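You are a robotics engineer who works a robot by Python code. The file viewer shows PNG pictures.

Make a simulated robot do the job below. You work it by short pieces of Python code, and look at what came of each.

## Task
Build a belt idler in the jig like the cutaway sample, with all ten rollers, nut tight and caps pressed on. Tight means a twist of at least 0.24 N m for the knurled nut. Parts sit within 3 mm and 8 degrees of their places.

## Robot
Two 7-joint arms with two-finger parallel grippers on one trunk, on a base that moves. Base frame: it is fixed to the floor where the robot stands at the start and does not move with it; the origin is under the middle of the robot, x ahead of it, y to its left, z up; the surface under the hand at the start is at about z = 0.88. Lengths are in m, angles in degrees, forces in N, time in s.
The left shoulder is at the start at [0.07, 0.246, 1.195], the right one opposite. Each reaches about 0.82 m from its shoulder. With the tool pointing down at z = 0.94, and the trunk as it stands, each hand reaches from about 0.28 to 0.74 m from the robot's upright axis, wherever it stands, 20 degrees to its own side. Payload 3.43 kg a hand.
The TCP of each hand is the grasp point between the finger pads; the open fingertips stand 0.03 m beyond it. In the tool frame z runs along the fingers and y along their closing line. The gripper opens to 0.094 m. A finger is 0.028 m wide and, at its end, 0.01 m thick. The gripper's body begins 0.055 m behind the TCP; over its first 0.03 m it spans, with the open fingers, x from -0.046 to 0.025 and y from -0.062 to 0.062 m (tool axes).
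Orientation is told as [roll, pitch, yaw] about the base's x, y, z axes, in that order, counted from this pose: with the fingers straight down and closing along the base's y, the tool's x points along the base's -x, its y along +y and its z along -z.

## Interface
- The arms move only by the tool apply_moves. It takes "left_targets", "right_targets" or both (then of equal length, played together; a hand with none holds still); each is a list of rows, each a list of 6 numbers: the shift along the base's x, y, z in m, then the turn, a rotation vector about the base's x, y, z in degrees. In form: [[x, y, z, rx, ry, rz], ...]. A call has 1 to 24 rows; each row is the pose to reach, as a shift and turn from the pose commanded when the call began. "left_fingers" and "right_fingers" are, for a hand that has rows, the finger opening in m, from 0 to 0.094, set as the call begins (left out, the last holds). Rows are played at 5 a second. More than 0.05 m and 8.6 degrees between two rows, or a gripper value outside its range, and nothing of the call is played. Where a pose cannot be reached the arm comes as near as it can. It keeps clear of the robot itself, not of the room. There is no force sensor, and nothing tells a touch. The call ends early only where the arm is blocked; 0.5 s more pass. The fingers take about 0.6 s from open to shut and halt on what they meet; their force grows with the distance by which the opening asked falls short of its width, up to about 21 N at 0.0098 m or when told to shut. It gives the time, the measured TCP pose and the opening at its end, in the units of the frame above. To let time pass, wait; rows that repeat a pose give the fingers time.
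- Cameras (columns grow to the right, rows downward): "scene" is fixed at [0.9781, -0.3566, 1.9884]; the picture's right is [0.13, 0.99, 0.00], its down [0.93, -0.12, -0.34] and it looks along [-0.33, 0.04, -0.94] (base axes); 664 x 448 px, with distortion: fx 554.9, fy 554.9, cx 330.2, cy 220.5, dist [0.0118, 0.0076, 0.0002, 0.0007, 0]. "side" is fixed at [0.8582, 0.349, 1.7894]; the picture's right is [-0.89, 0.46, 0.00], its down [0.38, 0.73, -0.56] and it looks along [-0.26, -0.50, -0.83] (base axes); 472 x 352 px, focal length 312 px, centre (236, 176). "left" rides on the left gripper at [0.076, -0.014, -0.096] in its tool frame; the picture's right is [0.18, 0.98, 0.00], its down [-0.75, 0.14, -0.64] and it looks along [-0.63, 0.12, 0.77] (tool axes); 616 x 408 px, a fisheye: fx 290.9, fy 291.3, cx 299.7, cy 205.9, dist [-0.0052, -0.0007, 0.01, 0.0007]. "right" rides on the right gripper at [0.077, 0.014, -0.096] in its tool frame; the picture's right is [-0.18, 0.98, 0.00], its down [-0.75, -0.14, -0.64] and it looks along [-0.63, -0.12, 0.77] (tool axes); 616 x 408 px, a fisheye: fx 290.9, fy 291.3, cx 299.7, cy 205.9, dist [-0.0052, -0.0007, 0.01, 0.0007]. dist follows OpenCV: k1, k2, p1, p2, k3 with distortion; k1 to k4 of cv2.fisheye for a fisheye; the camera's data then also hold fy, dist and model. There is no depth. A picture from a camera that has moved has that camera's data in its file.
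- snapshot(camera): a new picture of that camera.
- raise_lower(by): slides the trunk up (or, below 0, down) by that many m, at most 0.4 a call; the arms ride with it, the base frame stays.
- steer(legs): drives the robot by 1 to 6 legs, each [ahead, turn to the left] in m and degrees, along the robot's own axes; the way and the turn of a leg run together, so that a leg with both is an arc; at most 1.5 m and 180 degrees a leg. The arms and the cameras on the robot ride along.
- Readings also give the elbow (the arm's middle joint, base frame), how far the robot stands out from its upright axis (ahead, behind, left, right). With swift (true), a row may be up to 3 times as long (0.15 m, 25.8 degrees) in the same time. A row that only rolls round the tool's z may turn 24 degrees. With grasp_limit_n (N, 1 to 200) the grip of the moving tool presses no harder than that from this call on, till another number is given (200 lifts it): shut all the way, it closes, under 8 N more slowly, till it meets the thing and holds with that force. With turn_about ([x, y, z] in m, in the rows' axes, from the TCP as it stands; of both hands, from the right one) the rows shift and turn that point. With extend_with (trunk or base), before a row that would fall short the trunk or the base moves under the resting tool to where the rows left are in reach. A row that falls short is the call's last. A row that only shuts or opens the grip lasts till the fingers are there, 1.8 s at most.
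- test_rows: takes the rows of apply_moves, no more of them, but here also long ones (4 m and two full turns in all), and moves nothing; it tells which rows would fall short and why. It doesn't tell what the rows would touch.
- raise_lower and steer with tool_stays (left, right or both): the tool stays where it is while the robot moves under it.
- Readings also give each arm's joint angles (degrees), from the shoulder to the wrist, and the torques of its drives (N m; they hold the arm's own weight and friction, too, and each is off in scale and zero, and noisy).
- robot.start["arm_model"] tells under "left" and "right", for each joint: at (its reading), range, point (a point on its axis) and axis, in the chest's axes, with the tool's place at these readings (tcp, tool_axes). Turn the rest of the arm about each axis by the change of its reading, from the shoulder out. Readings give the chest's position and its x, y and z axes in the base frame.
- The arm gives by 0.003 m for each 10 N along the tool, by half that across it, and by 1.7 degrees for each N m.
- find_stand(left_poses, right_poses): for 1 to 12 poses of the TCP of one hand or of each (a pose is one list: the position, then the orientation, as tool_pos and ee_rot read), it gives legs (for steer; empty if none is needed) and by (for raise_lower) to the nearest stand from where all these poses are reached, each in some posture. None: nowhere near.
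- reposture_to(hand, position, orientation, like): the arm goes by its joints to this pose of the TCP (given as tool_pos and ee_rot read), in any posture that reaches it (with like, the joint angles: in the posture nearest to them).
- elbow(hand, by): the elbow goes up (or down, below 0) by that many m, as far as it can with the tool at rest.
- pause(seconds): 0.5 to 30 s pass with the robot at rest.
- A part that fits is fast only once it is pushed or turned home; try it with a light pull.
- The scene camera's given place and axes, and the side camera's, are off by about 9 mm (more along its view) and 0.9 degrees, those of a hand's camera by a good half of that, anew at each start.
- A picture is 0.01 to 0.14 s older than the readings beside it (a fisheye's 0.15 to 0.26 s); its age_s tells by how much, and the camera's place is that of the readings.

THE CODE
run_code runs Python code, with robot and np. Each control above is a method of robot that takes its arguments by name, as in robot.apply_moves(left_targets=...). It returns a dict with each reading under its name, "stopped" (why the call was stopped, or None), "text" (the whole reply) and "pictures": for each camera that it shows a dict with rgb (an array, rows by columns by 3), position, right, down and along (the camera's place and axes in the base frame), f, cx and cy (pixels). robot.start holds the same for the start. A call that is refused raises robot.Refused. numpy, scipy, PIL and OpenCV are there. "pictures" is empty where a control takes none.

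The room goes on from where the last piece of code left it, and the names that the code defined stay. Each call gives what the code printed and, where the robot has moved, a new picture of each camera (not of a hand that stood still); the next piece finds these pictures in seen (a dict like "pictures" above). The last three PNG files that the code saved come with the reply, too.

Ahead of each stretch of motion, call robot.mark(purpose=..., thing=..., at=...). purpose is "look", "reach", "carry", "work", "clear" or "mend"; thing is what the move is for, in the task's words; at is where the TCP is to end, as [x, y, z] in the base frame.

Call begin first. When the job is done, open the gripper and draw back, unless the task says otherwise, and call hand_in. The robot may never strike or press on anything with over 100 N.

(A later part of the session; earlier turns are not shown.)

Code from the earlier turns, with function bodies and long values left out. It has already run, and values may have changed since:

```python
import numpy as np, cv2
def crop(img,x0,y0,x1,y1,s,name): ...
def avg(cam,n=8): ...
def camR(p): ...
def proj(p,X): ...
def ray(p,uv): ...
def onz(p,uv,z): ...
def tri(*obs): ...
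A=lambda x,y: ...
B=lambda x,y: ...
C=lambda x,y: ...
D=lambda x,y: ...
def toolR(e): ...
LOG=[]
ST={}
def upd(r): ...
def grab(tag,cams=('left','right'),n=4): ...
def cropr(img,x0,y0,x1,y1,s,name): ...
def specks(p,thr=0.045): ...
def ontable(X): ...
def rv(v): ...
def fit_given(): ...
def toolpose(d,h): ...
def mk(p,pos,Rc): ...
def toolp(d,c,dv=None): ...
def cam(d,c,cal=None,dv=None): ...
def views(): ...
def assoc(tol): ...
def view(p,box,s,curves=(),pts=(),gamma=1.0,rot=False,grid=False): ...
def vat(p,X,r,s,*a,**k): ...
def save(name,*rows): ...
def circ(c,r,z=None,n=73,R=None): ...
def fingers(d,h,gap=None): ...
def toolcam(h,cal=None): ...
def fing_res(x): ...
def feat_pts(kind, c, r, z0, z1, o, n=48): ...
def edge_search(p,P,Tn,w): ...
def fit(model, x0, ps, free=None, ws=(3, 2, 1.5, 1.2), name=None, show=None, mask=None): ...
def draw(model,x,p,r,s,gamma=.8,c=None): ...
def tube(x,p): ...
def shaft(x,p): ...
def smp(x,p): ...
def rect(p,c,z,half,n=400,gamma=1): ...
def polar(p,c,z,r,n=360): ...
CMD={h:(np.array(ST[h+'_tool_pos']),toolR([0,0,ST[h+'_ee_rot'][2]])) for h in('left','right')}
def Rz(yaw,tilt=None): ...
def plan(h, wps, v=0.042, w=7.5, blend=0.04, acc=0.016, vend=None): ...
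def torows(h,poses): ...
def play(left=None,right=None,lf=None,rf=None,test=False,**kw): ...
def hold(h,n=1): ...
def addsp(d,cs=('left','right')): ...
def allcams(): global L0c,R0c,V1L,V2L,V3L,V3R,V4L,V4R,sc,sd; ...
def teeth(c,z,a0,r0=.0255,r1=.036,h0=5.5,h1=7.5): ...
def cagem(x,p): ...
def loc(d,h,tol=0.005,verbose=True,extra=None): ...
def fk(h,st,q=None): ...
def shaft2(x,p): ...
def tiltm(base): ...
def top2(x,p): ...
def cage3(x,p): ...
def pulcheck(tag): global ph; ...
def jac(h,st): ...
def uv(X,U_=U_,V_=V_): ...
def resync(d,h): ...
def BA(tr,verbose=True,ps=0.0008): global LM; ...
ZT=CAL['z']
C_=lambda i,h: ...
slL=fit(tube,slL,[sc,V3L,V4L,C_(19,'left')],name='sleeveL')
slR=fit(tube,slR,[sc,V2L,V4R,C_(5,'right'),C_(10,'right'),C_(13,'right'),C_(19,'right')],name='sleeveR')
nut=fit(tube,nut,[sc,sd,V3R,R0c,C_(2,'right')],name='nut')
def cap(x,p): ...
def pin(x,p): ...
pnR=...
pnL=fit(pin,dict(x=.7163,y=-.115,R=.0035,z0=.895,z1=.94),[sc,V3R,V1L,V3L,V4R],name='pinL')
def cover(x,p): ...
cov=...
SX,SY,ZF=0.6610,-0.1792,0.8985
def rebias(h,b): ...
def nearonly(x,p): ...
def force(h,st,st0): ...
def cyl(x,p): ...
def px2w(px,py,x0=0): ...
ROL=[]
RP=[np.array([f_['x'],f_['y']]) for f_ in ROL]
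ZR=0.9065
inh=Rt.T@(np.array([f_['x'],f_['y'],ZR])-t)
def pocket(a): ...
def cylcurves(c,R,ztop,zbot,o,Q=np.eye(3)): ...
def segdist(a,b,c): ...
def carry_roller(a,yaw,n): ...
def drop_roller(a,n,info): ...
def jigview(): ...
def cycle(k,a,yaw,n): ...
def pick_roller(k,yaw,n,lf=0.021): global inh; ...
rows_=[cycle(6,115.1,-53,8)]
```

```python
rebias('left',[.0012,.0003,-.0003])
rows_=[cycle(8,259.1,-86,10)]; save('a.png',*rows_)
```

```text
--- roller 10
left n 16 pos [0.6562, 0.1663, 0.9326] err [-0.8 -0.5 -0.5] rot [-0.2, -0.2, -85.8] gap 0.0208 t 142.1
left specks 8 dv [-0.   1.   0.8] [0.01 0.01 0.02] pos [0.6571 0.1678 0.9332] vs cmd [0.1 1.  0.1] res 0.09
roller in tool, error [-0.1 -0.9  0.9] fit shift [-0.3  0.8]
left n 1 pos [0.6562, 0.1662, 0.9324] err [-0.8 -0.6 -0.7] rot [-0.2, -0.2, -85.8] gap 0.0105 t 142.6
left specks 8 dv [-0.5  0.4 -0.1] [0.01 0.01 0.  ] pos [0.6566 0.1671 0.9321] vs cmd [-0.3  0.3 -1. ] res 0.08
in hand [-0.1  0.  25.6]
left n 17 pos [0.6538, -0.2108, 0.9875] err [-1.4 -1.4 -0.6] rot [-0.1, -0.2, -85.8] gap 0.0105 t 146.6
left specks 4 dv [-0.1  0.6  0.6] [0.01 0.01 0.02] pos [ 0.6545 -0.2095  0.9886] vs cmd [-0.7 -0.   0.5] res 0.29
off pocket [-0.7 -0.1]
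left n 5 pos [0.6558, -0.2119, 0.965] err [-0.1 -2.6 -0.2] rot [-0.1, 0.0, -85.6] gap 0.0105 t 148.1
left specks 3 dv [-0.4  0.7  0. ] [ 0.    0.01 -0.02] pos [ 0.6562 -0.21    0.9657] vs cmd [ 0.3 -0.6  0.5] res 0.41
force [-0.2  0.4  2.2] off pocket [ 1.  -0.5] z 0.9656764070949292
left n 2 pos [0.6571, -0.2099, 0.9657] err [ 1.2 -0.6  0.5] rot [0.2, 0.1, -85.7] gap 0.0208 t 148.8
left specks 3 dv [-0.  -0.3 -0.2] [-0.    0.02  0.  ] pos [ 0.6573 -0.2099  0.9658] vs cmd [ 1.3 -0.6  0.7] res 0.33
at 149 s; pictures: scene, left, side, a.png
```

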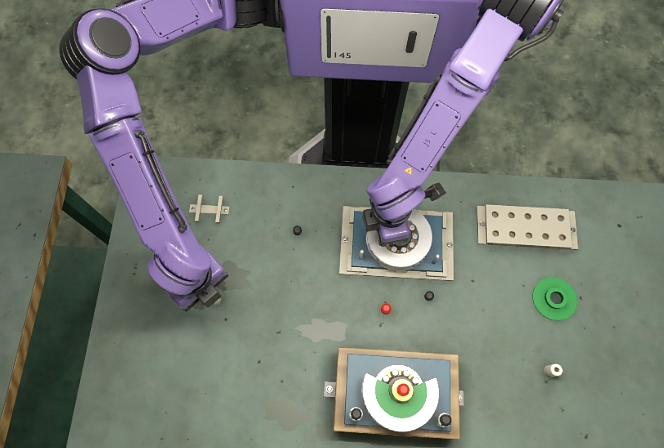

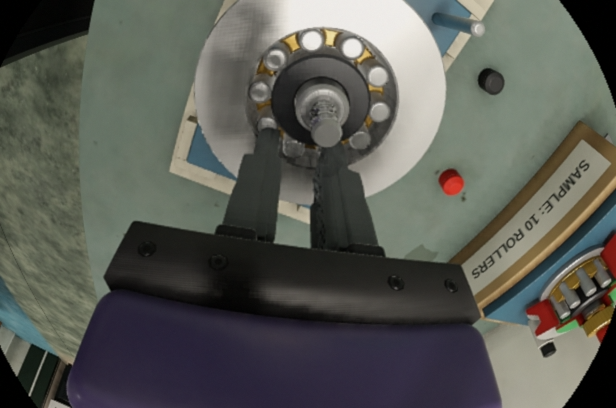

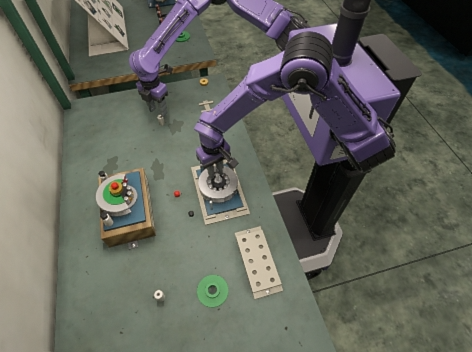

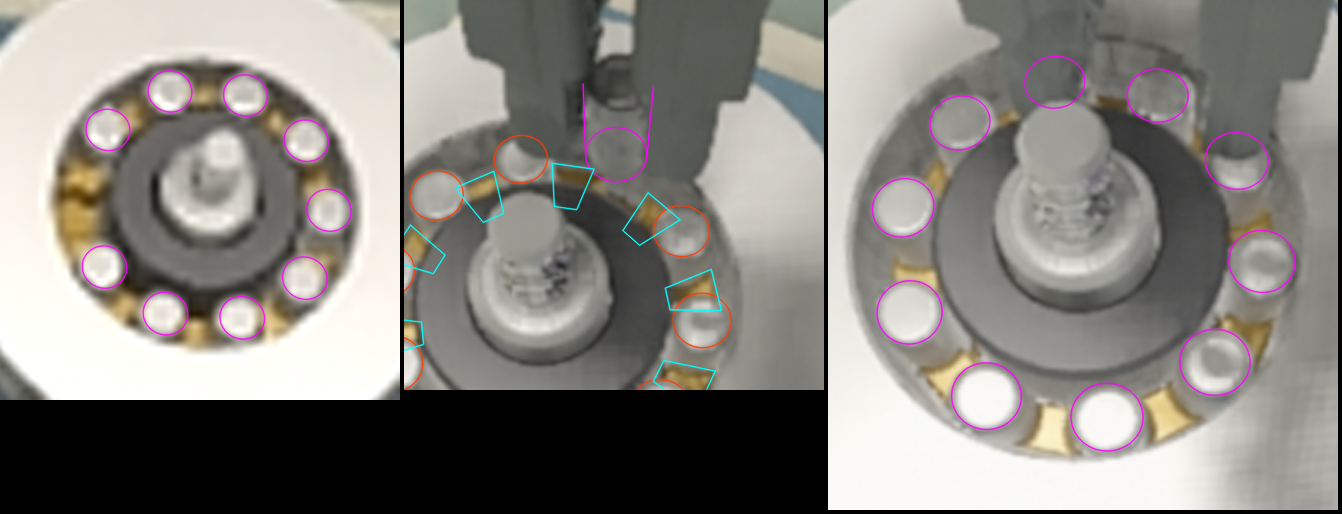

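```python
def yawof(h): R=CMD[h][1]; return np.degrees(np.arctan2(-R[1,0],-R[0,0]))
def ok(left=None,right=None):
    import io,contextlib
    b=io.StringIO()
    with contextlib.redirect_stdout(b): rr=play(left,right,test=True)
    assert 'every row' in rr['text'],rr['text']
c0=CMD['left'][0]
robot.mark(purpose='reach',thing='green cover',at=[cov['x'],cov['y'],0.913])
pl=plan('left',[((c0[0],c0[1],1.014),None,.03),((0.70,-0.11,1.02),-80),((cov['x'],cov['y'],0.985),-55),((cov['x'],cov['y'],0.94),-55,.02)],blend=.02)
rebias('right',[.0004,.0008,.0005])
pr=plan('right',[((slR['x'],slR['y'],0.9325),35,.012)])
ok(pl,pr); r=play(pl,pr)
d=grab('above cover',('left','right','scene'),4); t,Rt=loc(d,'left'); p=cam(d,'left')
cv=fit(cover,cov,[p],['x','y'],name='cover'); print('cover in tool',Rt.T@(np.array([cv['x'],cv['y'],cv['z1']])-t))
tr_,Rr=loc(d,'right'); q=cam(d,'right'); sr=fit(tube,slR,[q],['x','y'],name='sleeve'); print('sleeve in tool',Rr.T@(np.array([sr['x'],sr['y'],sr['z1']])-tr_))
save('a.png',[jigview(),draw(cover,cv,p,100,3),draw(tube,sr,q,50,6)])
```

```text
left n 15 pos [0.8178, 0.1152, 0.9396] err [-0.5  1.1 -0.4] rot [-0.3, 0.0, -54.9] gap 0.0206 t 152.4
right n 15 pos [0.7311, -0.5603, 0.9329] err [-0.3  1.4  0.4] rot [0.0, 0.1, 35.1] gap 0.0426 t 152.4
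left specks 9 dv [ 0.1 -0.3  0.6] [-0.    0.    0.01] pos [0.8179 0.1157 0.9403] vs cmd [-0.4  1.6  0.3] res 0.17
cover {'x': 0.8183, 'y': 0.114, 'R': 0.0442, 't': 0.002, 'Rh': 0.0207, 'r': 0.0127, 'z1': 0.8873} res 0.25
cover in tool [-0.0016 -0.0004  0.053 ]
right specks 10 dv [ 1.  -1.2 -1. ] [-0.01 -0.   -0.02] pos [ 0.7321 -0.5615  0.9322] vs cmd [ 0.7  0.3 -0.3] res 0.1
sleeve {'x': 0.7316, 'y': -0.5617, 'z1': 0.9131, 'R': 0.011, 'r': 0.0042} res 0.19
sleeve in tool [0.0005 0.     0.0191]
at 152 s; pictures: scene, right, left, side, a.png
```

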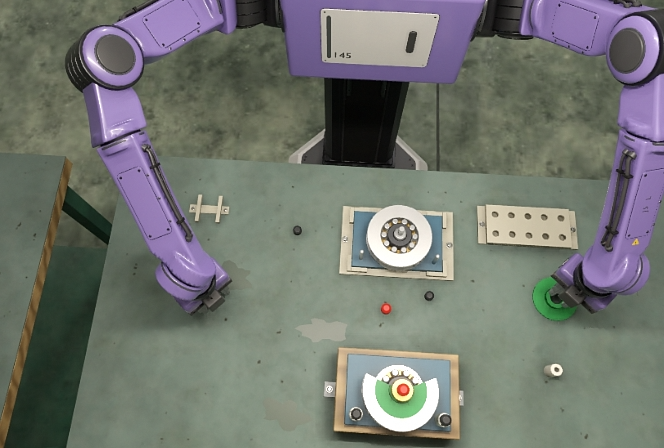

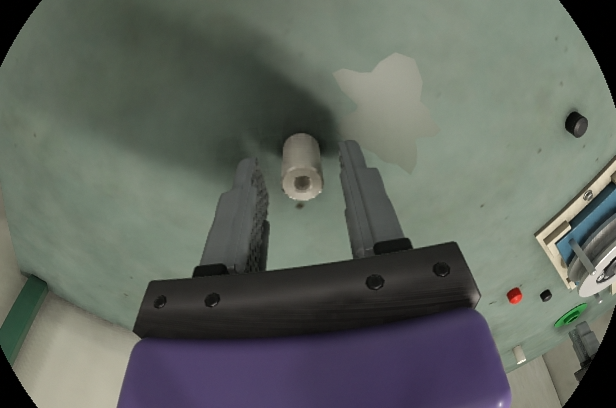

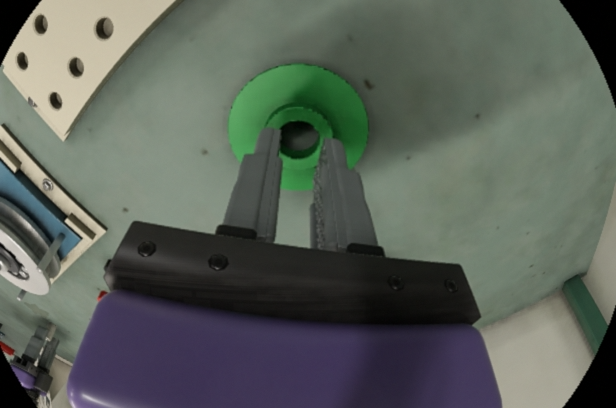

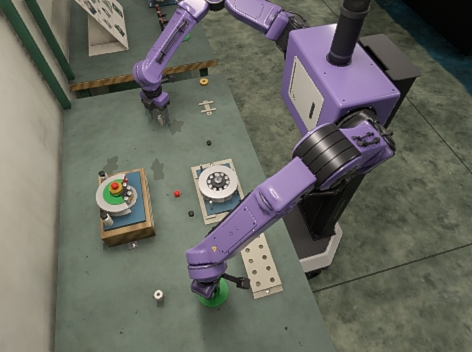

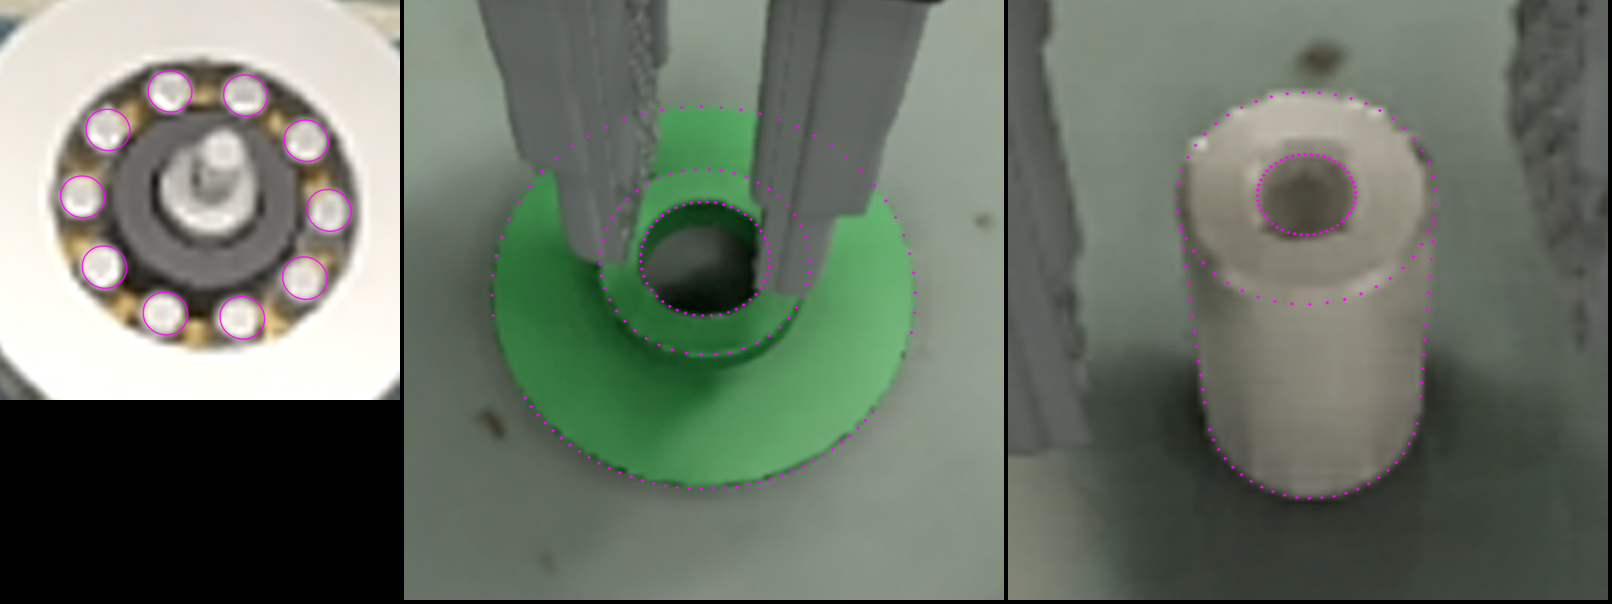

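```python
robot.mark(purpose='reach',thing='green cover',at=[cv['x'],cv['y'],0.9135])
c0=CMD['left'][0]; tgt=np.array([cv['x'],cv['y'],0.9138])
r=play(plan('left',[(c0+(tgt-t)*[1,1,.3],None,.005),(c0+tgt-t,None,.008)],acc=.008),hold('right'),lf=0.06,rf=0.0)
r=play(left=hold('left'),lf=0.025)
d=grab('cover gripped',('left','right'),4); t,Rt=loc(d,'left'); p=cam(d,'left')
cv=fit(cover,cv,[p],['x','y'],name='cover'); inhC=Rt.T@(np.array([cv['x'],cv['y'],ZT])-t); print('cover underside in tool',inhC)
tr_,Rr=loc(d,'right'); q=cam(d,'right'); sr=fit(tube,sr,[q],['x','y'],name='sleeve'); inhS=Rr.T@(np.array([sr['x'],sr['y'],ZT])-tr_); print('sleeve foot in tool',inhS)
assert 0.037<r['left_finger_gap']<0.044
YL=-45; T0=np.array([SX,SY,0])-(Rz(YL)@inhC)*[1,1,0]; c0=CMD['left'][0]
robot.mark(purpose='carry',thing='green cover',at=[T0[0],T0[1],0.931+inhC[2]])
pl=plan('left',[((c0[0],c0[1],0.95),None,.025),((0.77,0.02,1.025),-52),((T0[0],T0[1],1.027),YL),((T0[0],T0[1],0.9455+inhC[2]),YL,.012)],blend=.018)
print(np.array([q_[0] for q_ in pl])[-8:])
ok(pl); r=play(left=pl)
d=grab('cover hover',('left',),4); t,Rt=loc(d,'left'); p=cam(d,'left'); w=t+Rt@inhC; print(w)
ch=fit(cover,dict(cv,x=w[0],y=w[1],z0=w[2],z1=w[2]+cv['z1']-ZT),[p],['x','y'],name='held')
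save('a.png',view(p,(190,50,410,240),5,[circ([ch['x'],ch['y'],ch['z1']],ch['r']),circ([SX,SY,.9665],.0053),circ([SX,SY,.9404],.011)],rot=True,gamma=.7))
```

```text
left n 5 pos [0.8173, 0.1129, 0.9142] err [-1.4  0.5  0.7] rot [-0.2, 0.0, -54.9] gap 0.0599 t 153.8
right n 5 pos [0.7315, -0.5604, 0.9326] err [0.1 1.3 0.1] rot [0.0, 0.1, 35.1] gap 0.0207 t 153.8
left n 1 pos [0.8173, 0.1129, 0.914] err [-1.4  0.5  0.5] rot [-0.2, 0.0, -54.9] gap 0.041 t 154.3
left specks 7 dv [ 0.   0.6 -0.6] [ 0.01 -0.01  0.  ] pos [0.8182 0.1141 0.9132] vs cmd [-0.5  1.7 -0.3] res 0.15
cover {'x': 0.8181, 'y': 0.1137, 'R': 0.0442, 't': 0.002, 'Rh': 0.0207, 'r': 0.0127, 'z1': 0.8873} res 0.23
cover underside in tool [-0.0002 -0.0002  0.0372]
right specks 10 dv [ 0.7 -1.2 -0.8] [-0.01 -0.   -0.02] pos [ 0.732  -0.5616  0.9321] vs cmd [ 0.6  0.2 -0.4] res 0.1
sleeve {'x': 0.7319, 'y': -0.5622, 'z1': 0.9131, 'R': 0.011, 'r': 0.0042} res 0.32
sleeve foot in tool [ 0.0004 -0.0005  0.0561]
[[ 0.6975 -0.1123  1.0263]
 [ 0.6811 -0.1422  1.0266]
 [ 0.669  -0.1643  1.0268]
 [ 0.6632 -0.1749  1.0225]
 [ 0.6613 -0.1784  1.015 ]
 [ 0.661  -0.1789  1.0041]
 [ 0.661  -0.1789  0.9926]
 [ 0.661  -0.1789  0.9827]]
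left n 16 pos [0.6618, -0.1788, 0.9819] err [ 0.8  0.1 -0.8] rot [0.2, 0.2, -45.1] gap 0.0406 t 158.1
left specks 11 dv [-0.6 -0.1  1. ] [0.   0.   0.06] pos [ 0.6611 -0.1788  0.9832] vs cmd [0.1 0.1 0.5] res 0.13
[ 0.6611 -0.1789  0.946 ]
held {'x': 0.6611, 'y': -0.1788, 'R': 0.0442, 't': 0.002, 'Rh': 0.0207, 'r': 0.0127, 'z1': 0.9573, 'z0': 0.946} res 0.33
at 158 s; pictures: scene, right, left, side, a.png
```

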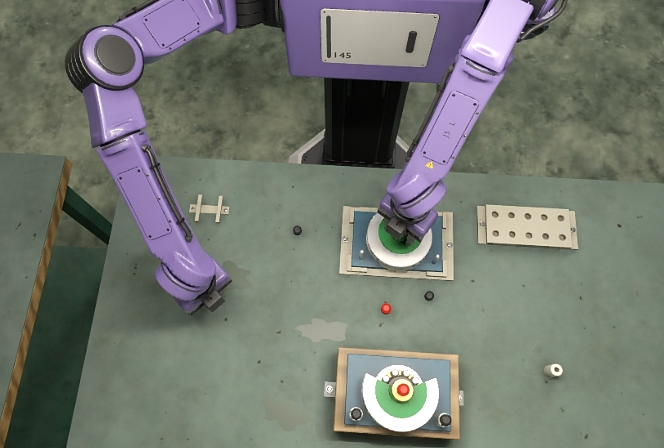

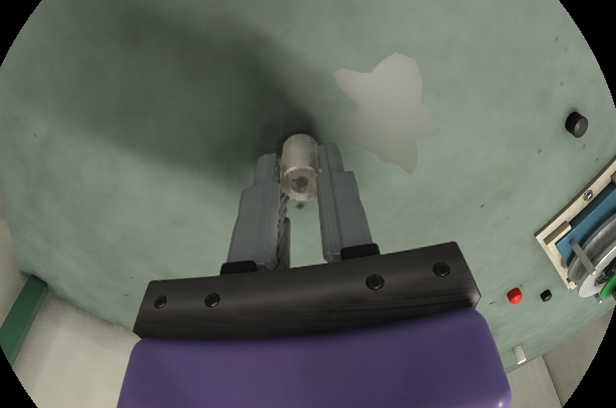

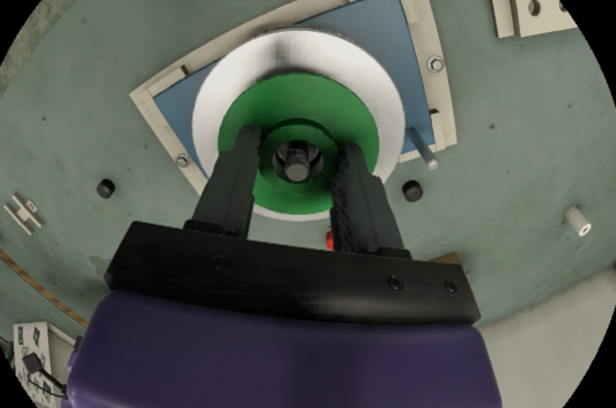

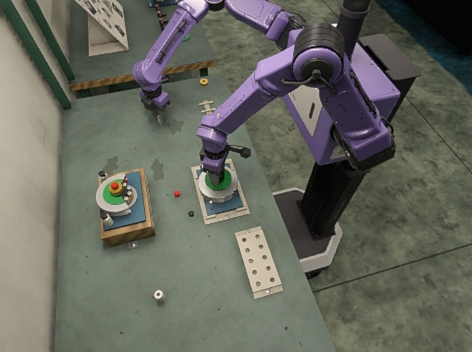

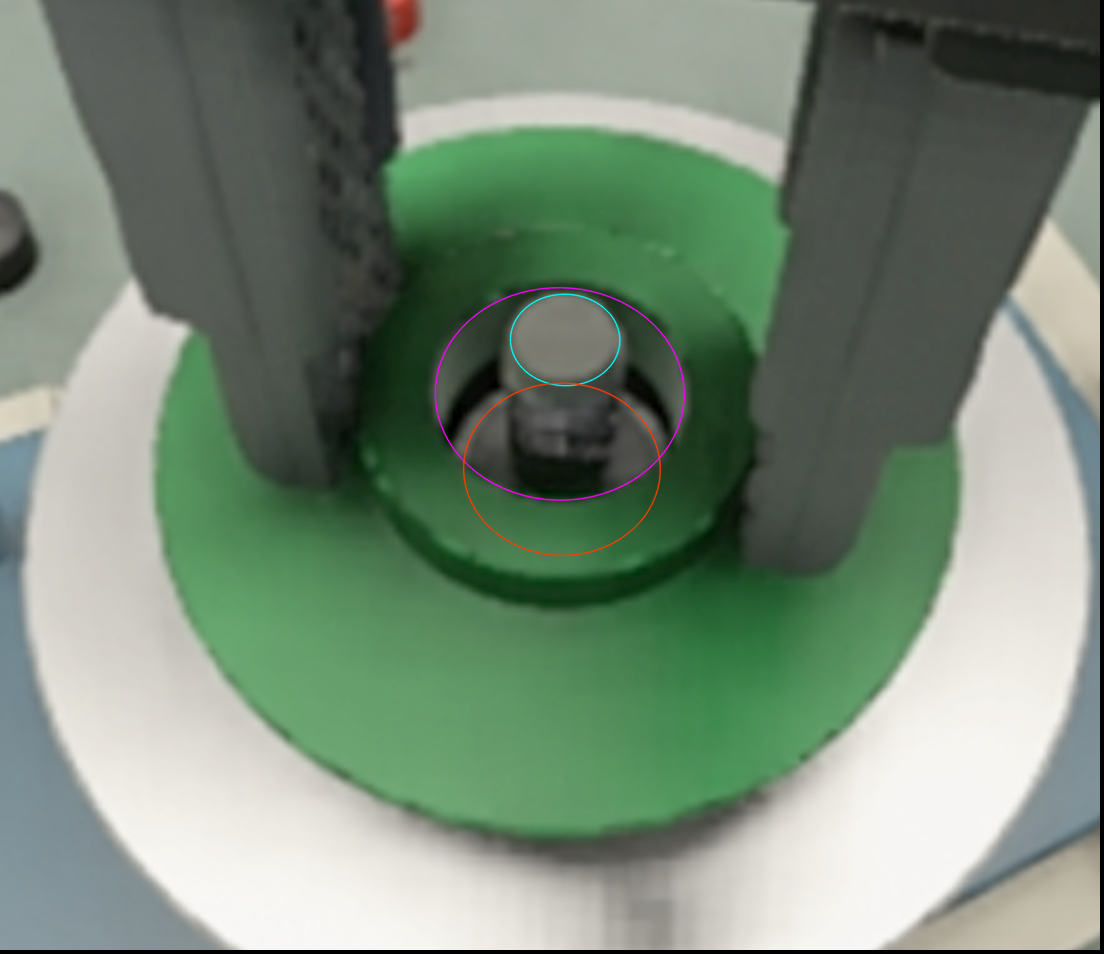

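```python
st0=dict(ST); c0=CMD['left'][0]
r=play(left=plan('left',[(c0+[-.0001,-.0003,-.0146],None,.004)]))
F=force('left',ST,st0); d=grab('cover down',('left',),3); t,Rt=loc(d,'left'); w=t+Rt@inhC; print('force',F,'underside',w)
if w[2]<0.934:
    robot.mark(purpose='clear',thing='green cover',at=list(CMD['left'][0]))
    r=play(left=hold('left',2),lf=0.052)
    d=grab('cover released',('left',),4); t,Rt=loc(d,'left'); p=cam(d,'left')
    m=lambda x,p:cover(dict(x,z1=x['z0']+cv['z1']-ZT),p)
    cs=fit(m,dict(cv,x=SX,y=SY,z0=.9315),[p],['x','y','z0'],name='cover seated')
    save('a.png',draw(m,cs,p,110,4))
```

```text
left n 4 pos [0.6607, -0.1799, 0.9686] err [-0.2 -0.7  0.5] rot [0.1, 0.1, -45.1] gap 0.0406 t 159.2
left specks 10 dv [0.3 0.2 0.3] [ 0.04 -0.01  0.03] pos [ 0.6611 -0.1787  0.9692] vs cmd [0.2 0.5 1.1] res 0.16
force [ 0.6787 -0.8375  3.7957] underside [ 0.6611 -0.1789  0.932 ]
left n 2 pos [0.6608, -0.1799, 0.9681] err [-0.1 -0.7 -0. ] rot [0.0, 0.0, -45.1] gap 0.0522 t 160.0
left specks 11 dv [ 0.1  0.1 -0. ] [ 0.   -0.    0.06] pos [ 0.661  -0.179   0.9686] vs cmd [0.1 0.2 0.4] res 0.11
cover seated {'x': 0.6614, 'y': -0.1794, 'R': 0.0442, 't': 0.002, 'Rh': 0.0207, 'r': 0.0127, 'z1': 0.8873, 'z0': 0.9312} res 0.23
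at 160 s; pictures: scene, left, side, a.png
```

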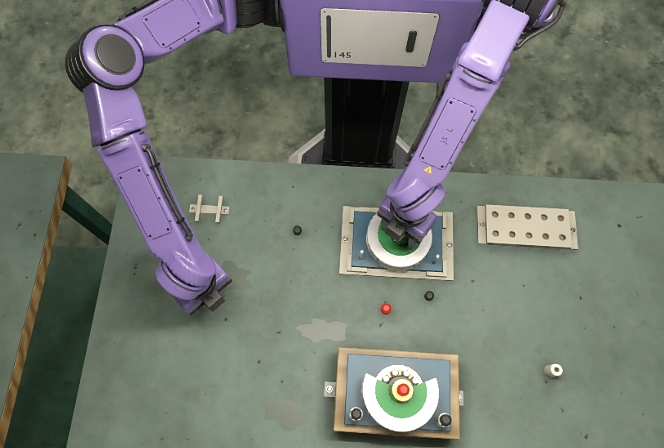

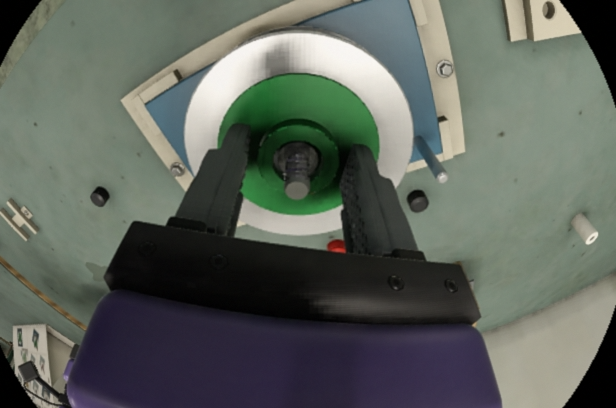

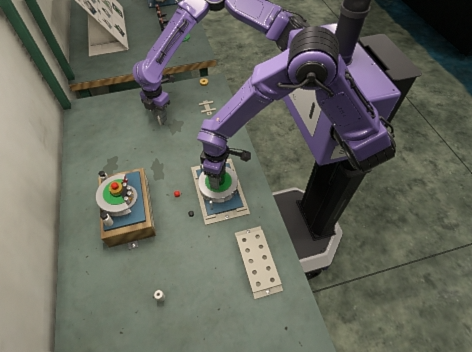

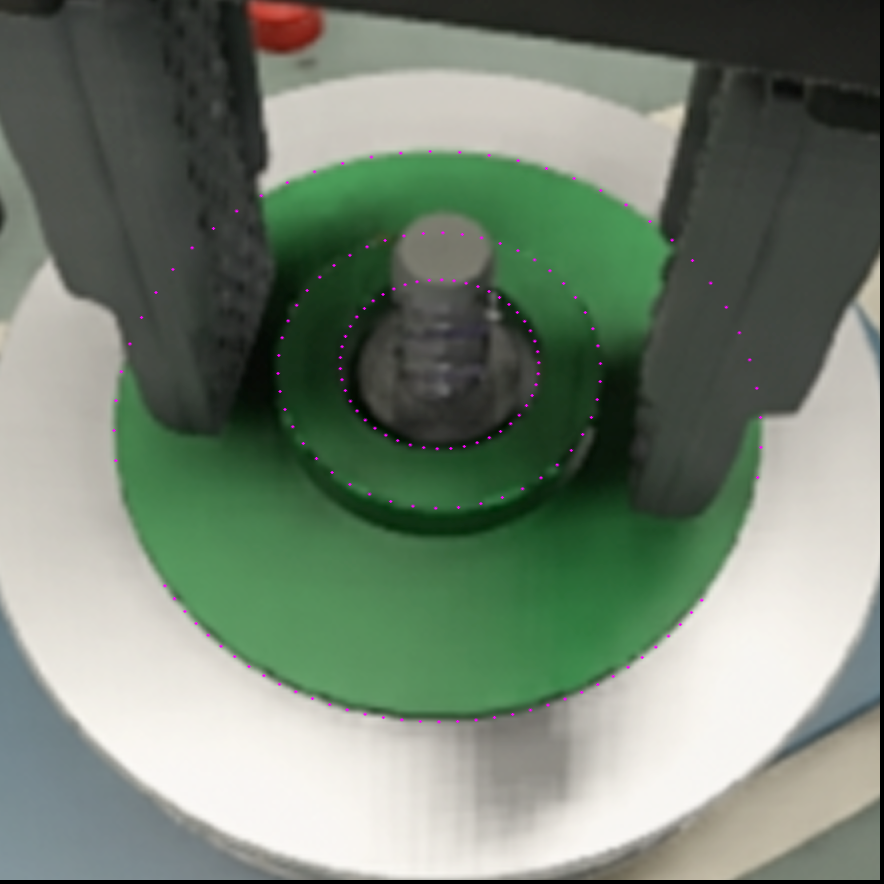

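```python
def vis(q,X,h='left'):
    u=proj(q,X)
    return (np.hypot(u[:,0]-300,u[:,1]-206)<290).all() and (u[:,1]>8).all() and (u[:,1]<215).all() and not((u[:,0]>205)&(u[:,0]<385)&(u[:,1]>115)).any()
for nm,pn in(('R',pnR),('L',pnL)):
    vs=[cam(e,'left') for e in LOG if e['tag'] in('roller released','cover released','ring released') and vis(cam(e,'left'),[[pn['x'],pn['y'],.941],[pn['x'],pn['y'],.925]])]
    def pintop(x,p):
        o=p['position'];c=(x['x'],x['y'])
        return [feat_pts('far',c,x['R']*.85,x['z1']-.0005,0,o,20),feat_pts('side',c,x['R'],x['z1']-.02,x['z1']-.004,o,48)]
    f_=fit(pintop,dict(pn,z1=.9406),vs,['x','y','R','z1'],ws=(2,1.5,1),name='pin'+nm+str(len(vs)))
    pn.update(f_); save('a.png' if nm=='R' else 'b.png',[draw(pintop,f_,q,25,5) for q in vs[:5]])
c0=CMD['left'][0]
pl=plan('left',[((c0[0],c0[1],1.015),None,.03),((0.74,-0.08,1.03),-55),((slL['x']-.004,slL['y'],1.0),-85),((slL['x'],slL['y'],0.965),-85,.02)],blend=.02)
YR=102; T0=np.array([pnR['x'],pnR['y'],0])-(Rz(YR)@inhS)*[1,1,0]; c1=CMD['right'][0]
pr=plan('right',[((c1[0],c1[1],0.975),None,.025),((0.715,-0.45,1.02),60),((T0[0],T0[1],1.022),YR),((T0[0],T0[1],pnR['z1']+.004+inhS[2]),YR,.012)],blend=.02)
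pr=hold('right',2)+pr
print(len(pl),len(pr),[round(float(np.linalg.norm(pl[min(i,len(pl)-1)][0]-pr[i][0])),2) for i in range(len(pr))])
ok(pl,pr)
```

```text
pinR5 {'x': 0.6877, 'y': -0.2603, 'R': 0.0038, 'z0': 0.893, 'z1': 0.9408} res 0.13
pinL6 {'x': 0.7159, 'y': -0.1151, 'R': 0.0038, 'z0': 0.8931, 'z1': 0.9411} res 0.14
15 17 [0.39, 0.4, 0.42, 0.44, 0.45, 0.44, 0.44, 0.44, 0.44, 0.44, 0.45, 0.45, 0.44, 0.43, 0.43, 0.42, 0.42]
at 160 s; pictures: scene, side, a.png, b.png
```

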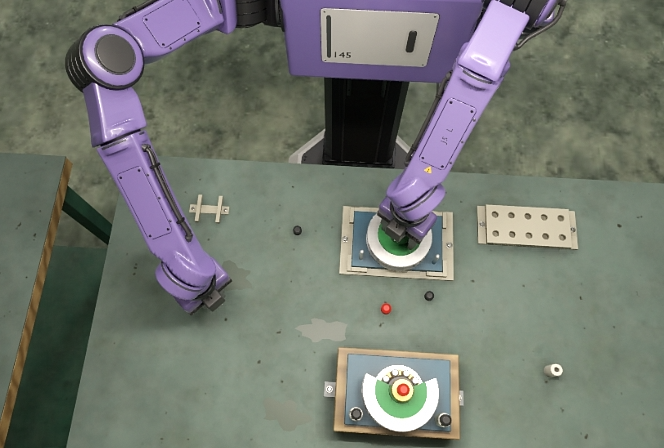

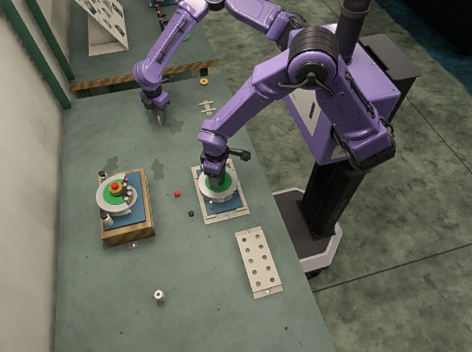

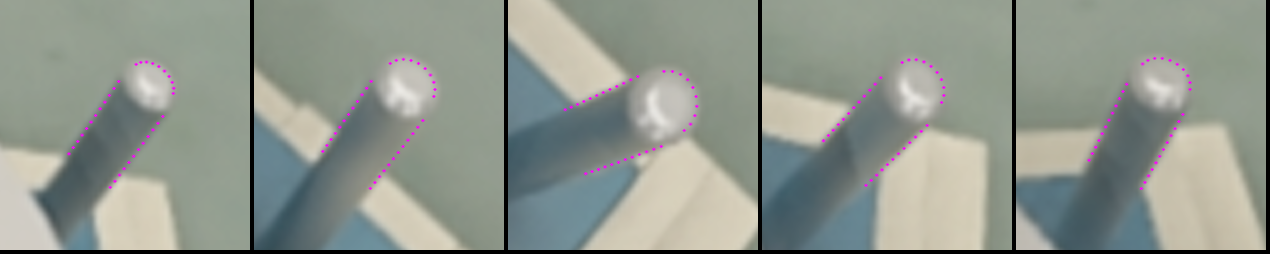

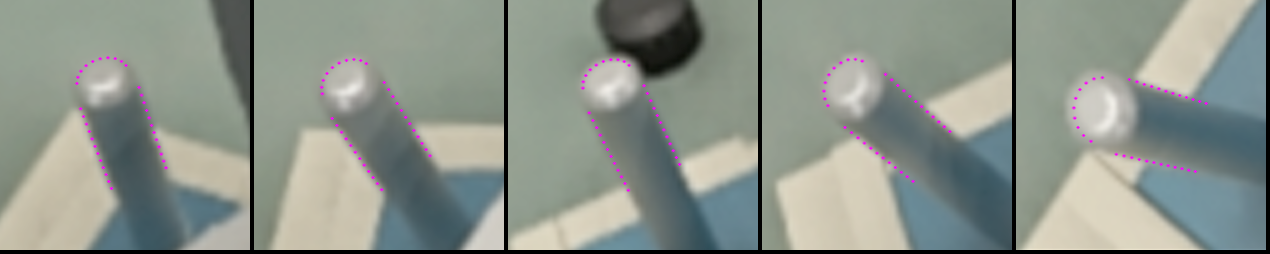

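```python
robot.mark(purpose='carry',thing='right guide sleeve',at=[T0[0],T0[1],0.893+inhS[2]])
r=play(pl,pr); print(r['text'].split('right joint')[1] if False else [l for l in r['text'].split('\n') if 'allow' in l or 'angles' in l])
d=grab('sleeve hover',('left','right'),4); t,Rt=loc(d,'right'); p=cam(d,'right'); w=t+Rt@inhS; print('foot',w)
def tubeheld(x,p): return tube(dict(x,z0=x['z1']-x['H']),p)
sh_=fit(tiltm(tube),dict(sr,x=w[0],y=w[1],z1=w[2]+.0371,H=.0371,ax=0,ay=0),[p],['x','y','ax','ay'],ws=(2,1.5,1),name='held')
foot=np.array([sh_['x'],sh_['y'],sh_['z1']])+rv([sh_['ax'],sh_['ay'],0])@[0,0,-.0371]; print('foot',foot,'pin',pnR['x'],pnR['y'])
pc=lambda pn,o:cylcurves((pn['x'],pn['y']),.0038,.9408,.893,o)
tl,Rl=loc(d,'left'); q=cam(d,'left'); sl=fit(tube,slL,[q],['x','y'],name='sleeve L')
save('a.png',[view(p,(255,70,345,215),6,pc(pnR,p['position'])+[(circ(foot,.011),1)],rot=True,gamma=.8),view(p,(255,70,345,215),6,rot=True,gamma=.8),draw(tube,sl,q,40,4)])
```

```text
left n 17 pos [0.9541, 0.0661, 0.964] err [-0.2 -0.7 -1. ] rot [0.3, 0.1, -84.7] gap 0.0517 t 163.9
right n 17 pos [0.6877, -0.2583, 0.9998] err [ 0.5  1.7 -1.1] rot [0.1, -0.1, 101.9] gap 0.0207 t 163.9
['left_joint angles: [109.0, 20.1, 17.3, 43.6, -2.1, -79.9, -54.2]', 'right_joint angles: [119.2, 11.8, 58.2, 96.6, -39.9, -76.3, -21.6]', "left joints allow a turn about the tool's z of: [130.0, -240.0]", "right joints allow a turn about the tool's z of: [170.0, -200.0]"]
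right specks 6 dv [-0.1 -1.1  1.8] [ 0.   -0.   -0.01] pos [ 0.6876 -0.2594  1.0019] vs cmd [0.4 0.6 1. ] res 0.34
foot [ 0.688  -0.2597  0.9458]
held {'x': 0.688, 'y': -0.26, 'z1': 0.9829, 'R': 0.011, 'r': 0.0042, 'H': 0.0371, 'ax': 0.0184, 'ay': 0.0041} res 0.24
foot [ 0.6879 -0.2593  0.9458] pin 0.6877245987110392 -0.2602745595449093
left specks 4 dv [ 0.5 -0.1  0.6] [-0.    0.    0.05] pos [0.9553 0.0665 0.9648] vs cmd [ 1.  -0.3 -0.2] res 0.15
sleeve L {'x': 0.9541, 'y': 0.0664, 'z1': 0.9127, 'R': 0.0109, 'r': 0.0041} res 0.29
at 164 s; pictures: scene, right, left, side, a.png
```

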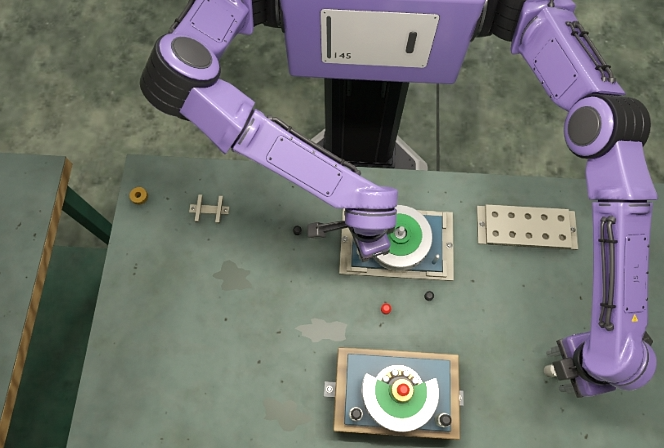

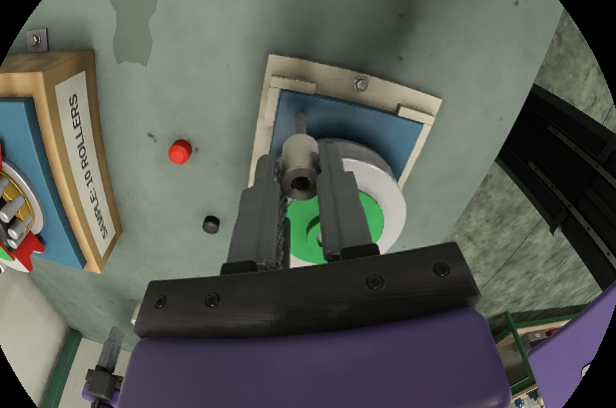

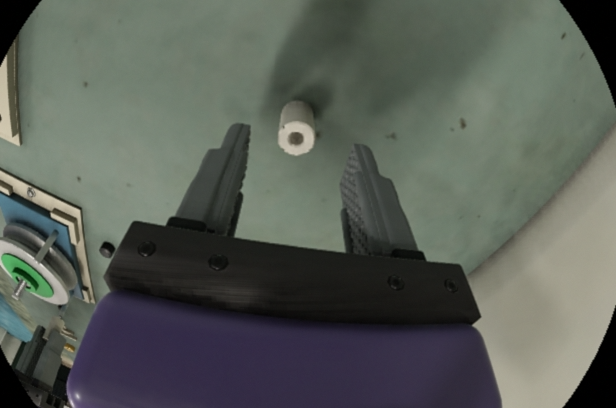

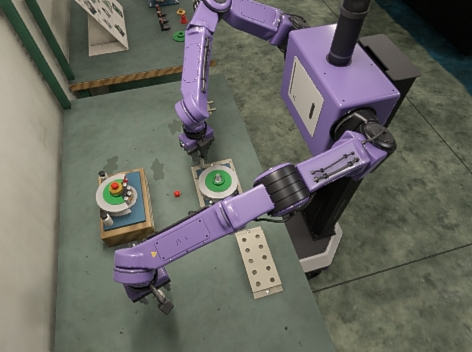

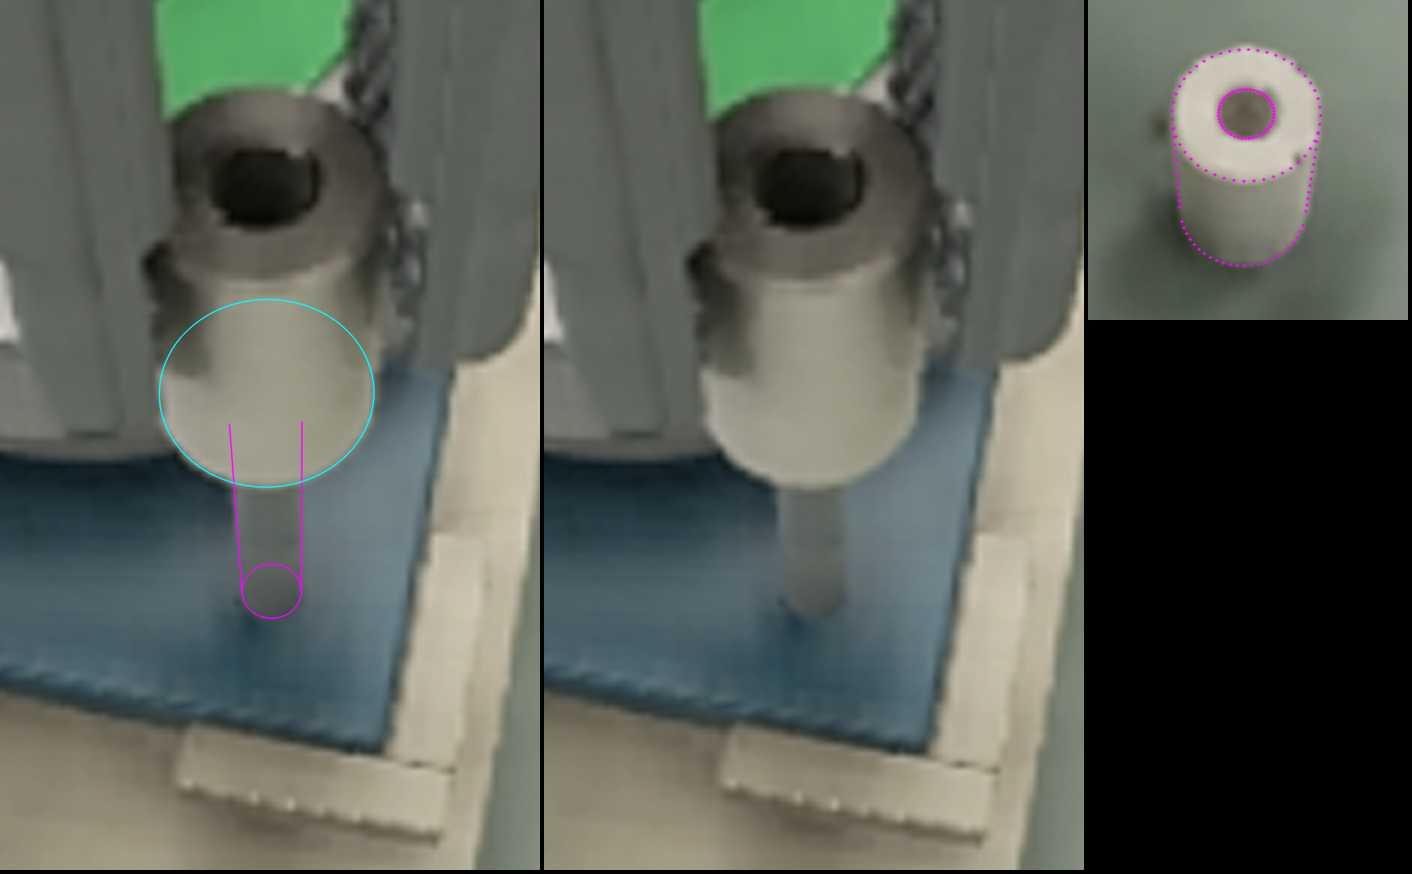

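```python
st0=dict(ST); c1=CMD['right'][0]; dl=np.array([-.0002,-.0008,0])
tg=np.array([sl['x'],sl['y'],0.9322])
pl=plan('left',[(CMD['left'][0]+tg-tl,None,.01)])
r=play(pl,plan('right',[(c1+dl+[0,0,-.003],None,.003),(c1+dl+[0,0,-.011],None,.003)]),lf=0.042)
F=force('right',ST,st0); d=grab('sleeve started',('right','left'),3); t,Rt=loc(d,'right'); w=t+Rt@inhS; print('force',F,'foot',w)
save('a.png',view(cam(d,'right'),(255,90,345,215),5,[(circ(w,.011),1)],rot=True,gamma=.8))
if F[2]<6 and w[2]<0.9368:
    c1=CMD['right'][0]
    r=play(plan('left',[(CMD['left'][0],None)]),plan('right',[(c1+[0,0,0.8937-w[2]],None,.012)]),lf=0.0)
    F=force('right',ST,st0); d=grab('sleeve down',('right','left'),3); t,Rt=loc(d,'right'); w=t+Rt@inhS; print('force',F,'foot',w)
    save('a.png',view(cam(d,'right'),(235,90,365,235),5,[(circ(w,.011),1)],rot=True,gamma=.8))
```

```text
left n 4 pos [0.952, 0.0673, 0.9322] err [-1.1  0.6 -0.2] rot [0.3, 0.1, -84.7] gap 0.0421 t 165.8
right n 4 pos [0.6872, -0.26, 0.9891] err [ 0.2  0.8 -0.8] rot [0.1, -0.2, 101.9] gap 0.0207 t 165.8
right specks 7 dv [-0.2 -0.5 -0.4] [-0.    0.01  0.02] pos [ 0.6875 -0.2609  0.9889] vs cmd [ 0.5 -0.  -1. ] res 0.32
force [ 2.0353  3.7375 -2.5844] foot [ 0.6878 -0.2609  0.9327]
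left n 4 pos [0.9521, 0.0663, 0.9323] err [-1.  -0.4 -0.1] rot [0.2, -0.1, -84.7] gap 0.0213 t 167.2
right n 4 pos [0.6864, -0.2604, 0.9519] err [-0.6  0.4  1. ] rot [0.2, -0.2, 101.9] gap 0.0207 t 167.2
right specks 5 dv [ 0.8  0.3 -0.4] [ 0.01  0.02 -0.03] pos [ 0.6876 -0.2606  0.952 ] vs cmd [0.6 0.2 1.1] res 0.25
force [-0.9258  3.5222  0.2579] foot [ 0.6879 -0.2607  0.8958]
at 167 s; pictures: scene, right, left, side, a.png
```

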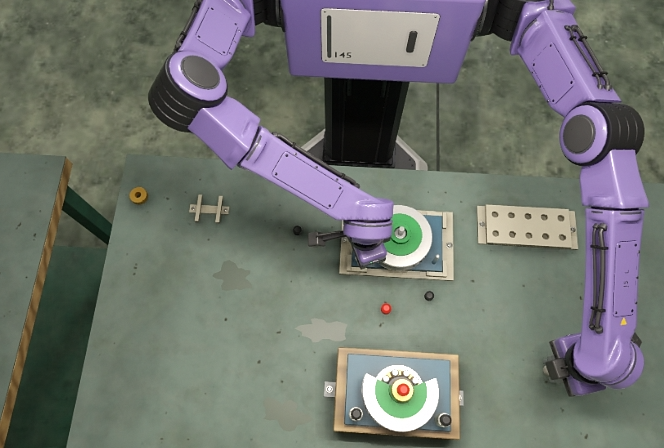

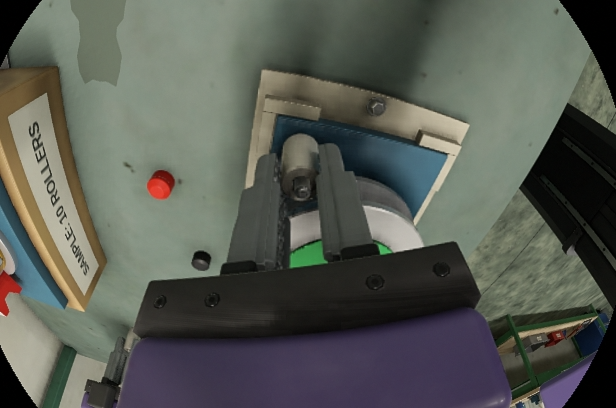

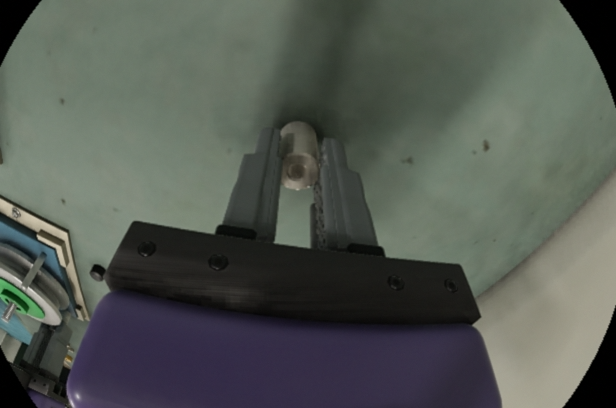

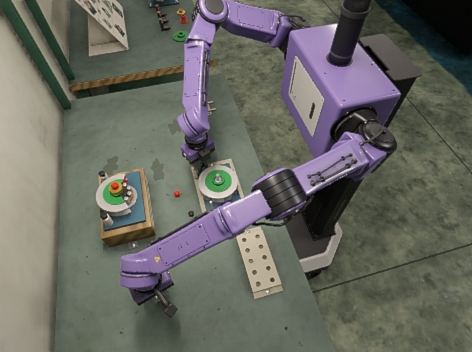

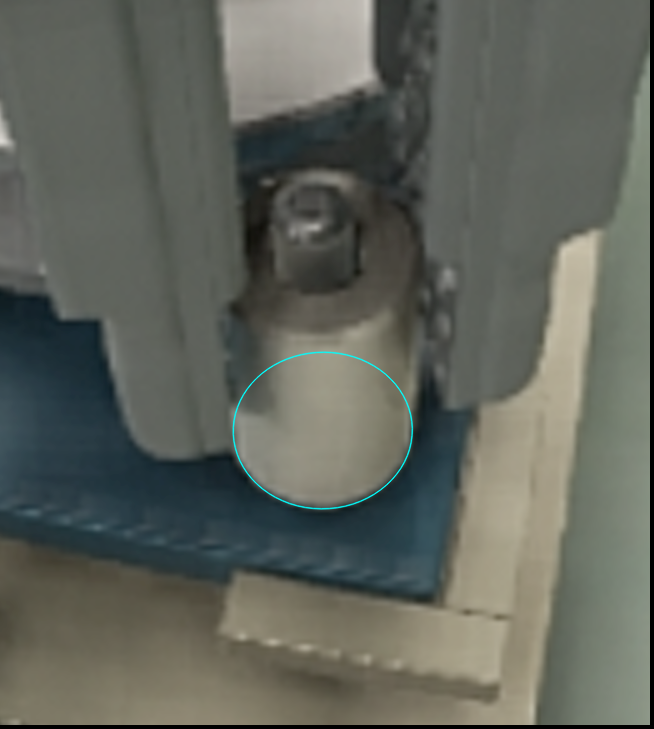

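```python
tl,Rl=loc(d,'left'); q=cam(d,'left'); sl=fit(tube,sl,[q],['x','y'],name='sleeve L'); inhL=Rl.T@(np.array([sl['x'],sl['y'],ZT])-tl); print(inhL)
robot.mark(purpose='clear',thing='right guide sleeve',at=list(CMD['right'][0]))
r=play(right=hold('right',2),rf=0.034)
d=grab('sleeve released',('right',),4); t,Rt=loc(d,'right'); p=cam(d,'right')
ss=fit(lambda x,p:tube(dict(x,z0=x['z1']-.0371),p),dict(sr,x=pnR['x'],y=pnR['y'],z1=.9302),[p],['z1'],name='sleeve seated')
c1=CMD['right'][0]; c0=CMD['left'][0]
pr=plan('right',[((c1[0],c1[1],1.0),None,.03),((0.65,-0.36,1.01),102),((nut['x'],nut['y'],0.985),112),((nut['x'],nut['y'],0.94),112,.02)],blend=.02)
YL=-122; T0=np.array([pnL['x'],pnL['y'],0])-(Rz(YL)@inhL)*[1,1,0]
pl=hold('left',1)+plan('left',[((c0[0]-.002,c0[1],0.975),None,.025),((0.88,0.02,1.022),-96),((T0[0],T0[1],1.022),YL),((T0[0],T0[1],pnL['z1']+.004+inhL[2]),YL,.012)],blend=.02)
print(len(pl),len(pr),[round(float(np.linalg.norm(pl[min(i,len(pl)-1)][0]-pr[min(i,len(pr)-1)][0])),2) for i in range(len(pr))])
ok(pl,pr)
robot.mark(purpose='carry',thing='left guide sleeve',at=[T0[0],T0[1],0.893+inhL[2]])
r=play(pl,pr); print([l for l in r['text'].split('\n') if 'allow' in l or 'angles' in l])
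d=grab('sleeve L hover',('left','right'),4); t,Rt=loc(d,'left'); p=cam(d,'left'); w=t+Rt@inhL; print('foot',w)
sh_=fit(tiltm(tube),dict(sl,x=w[0],y=w[1],z1=w[2]+.0368,H=.0368,ax=0,ay=0),[p],['x','y','ax','ay'],ws=(2,1.5,1),name='held')
foot=np.array([sh_['x'],sh_['y'],sh_['z1']])+rv([sh_['ax'],sh_['ay'],0])@[0,0,-.0368]; print('foot',foot,'pin',pnL['x'],pnL['y'])
tr_,Rr=loc(d,'right'); q=cam(d,'right'); nt=fit(tube,nut,[q],['x','y'],name='nut')
save('a.png',[view(p,(255,60,345,205),6,pc(pnL,p['position'])+[(circ(foot,.011),1)],rot=True,gamma=.8),draw(tube,nt,q,45,8)])
```

```text
left specks 4 dv [-0.3  0.1 -0.5] [ 0. -0.  0.] pos [0.9524 0.0669 0.9315] vs cmd [-0.7  0.2 -0.9] res 0.07
sleeve L {'x': 0.9525, 'y': 0.0656, 'z1': 0.9127, 'R': 0.0109, 'r': 0.0041} res 0.32
[-0.0013 -0.0003  0.0556]
right n 2 pos [0.6884, -0.2605, 0.9503] err [ 1.4  0.3 -0.6] rot [0.1, -0.2, 101.8] gap 0.034 t 167.9
right specks 6 dv [ 1.2 -1.2 -0.1] [ 0.01 -0.    0.01] pos [ 0.6893 -0.2623  0.9499] vs cmd [ 2.3 -1.5 -0.9] res 0.21
sleeve seated {'x': 0.6877, 'y': -0.2603, 'z1': 0.9297, 'R': 0.011, 'r': 0.0042} res 0.3
14 18 [0.42, 0.43, 0.45, 0.46, 0.47, 0.48, 0.48, 0.48, 0.48, 0.49, 0.51, 0.54, 0.58, 0.61, 0.63, 0.64, 0.64, 0.64]
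left n 18 pos [0.7167, -0.1157, 1.0013] err [-0.1 -1.6  0.6] rot [0.1, 0.3, -121.8] gap 0.0212 t 172.5
right n 18 pos [0.4853, -0.707, 0.9395] err [-0.5  2.  -0.5] rot [-0.1, -0.1, 112.0] gap 0.034 t 172.5
['left_joint angles: [144.4, 13.4, 25.2, 111.3, -22.5, -52.9, -55.0]', 'right_joint angles: [144.1, 119.0, 39.0, 119.5, -66.5, -125.3, -69.3]', "left joints allow a turn about the tool's z of: [150.0, -140.0]", "right joints allow a turn about the tool's z of: [250.0, -120.0]"]
left specks 9 dv [ 0.5  0.4 -0.8] [ 0.   -0.01 -0.  ] pos [ 0.7186 -0.1152  1.0011] vs cmd [ 1.8 -1.1  0.3] res 0.19
foot [ 0.7179 -0.116   0.9455]
held {'x': 0.7183, 'y': -0.1161, 'z1': 0.9823, 'R': 0.0109, 'r': 0.0041, 'H': 0.0368, 'ax': 0.0061, 'ay': 0.0079} res 0.24
foot [ 0.718  -0.1159  0.9455] pin 0.7159374543840238 -0.11507410684736498
right specks 8 dv [-0.4 -1.8  0.1] [-0.    0.    0.01] pos [ 0.4851 -0.7099  0.9402] vs cmd [-0.8 -0.9  0.2] res 0.09
nut {'x': 0.4853, 'y': -0.7093, 'z1': 0.8879, 'R': 0.0175, 'r': 0.0063} res 0.39
at 173 s; pictures: scene, right, left, side, a.png
```

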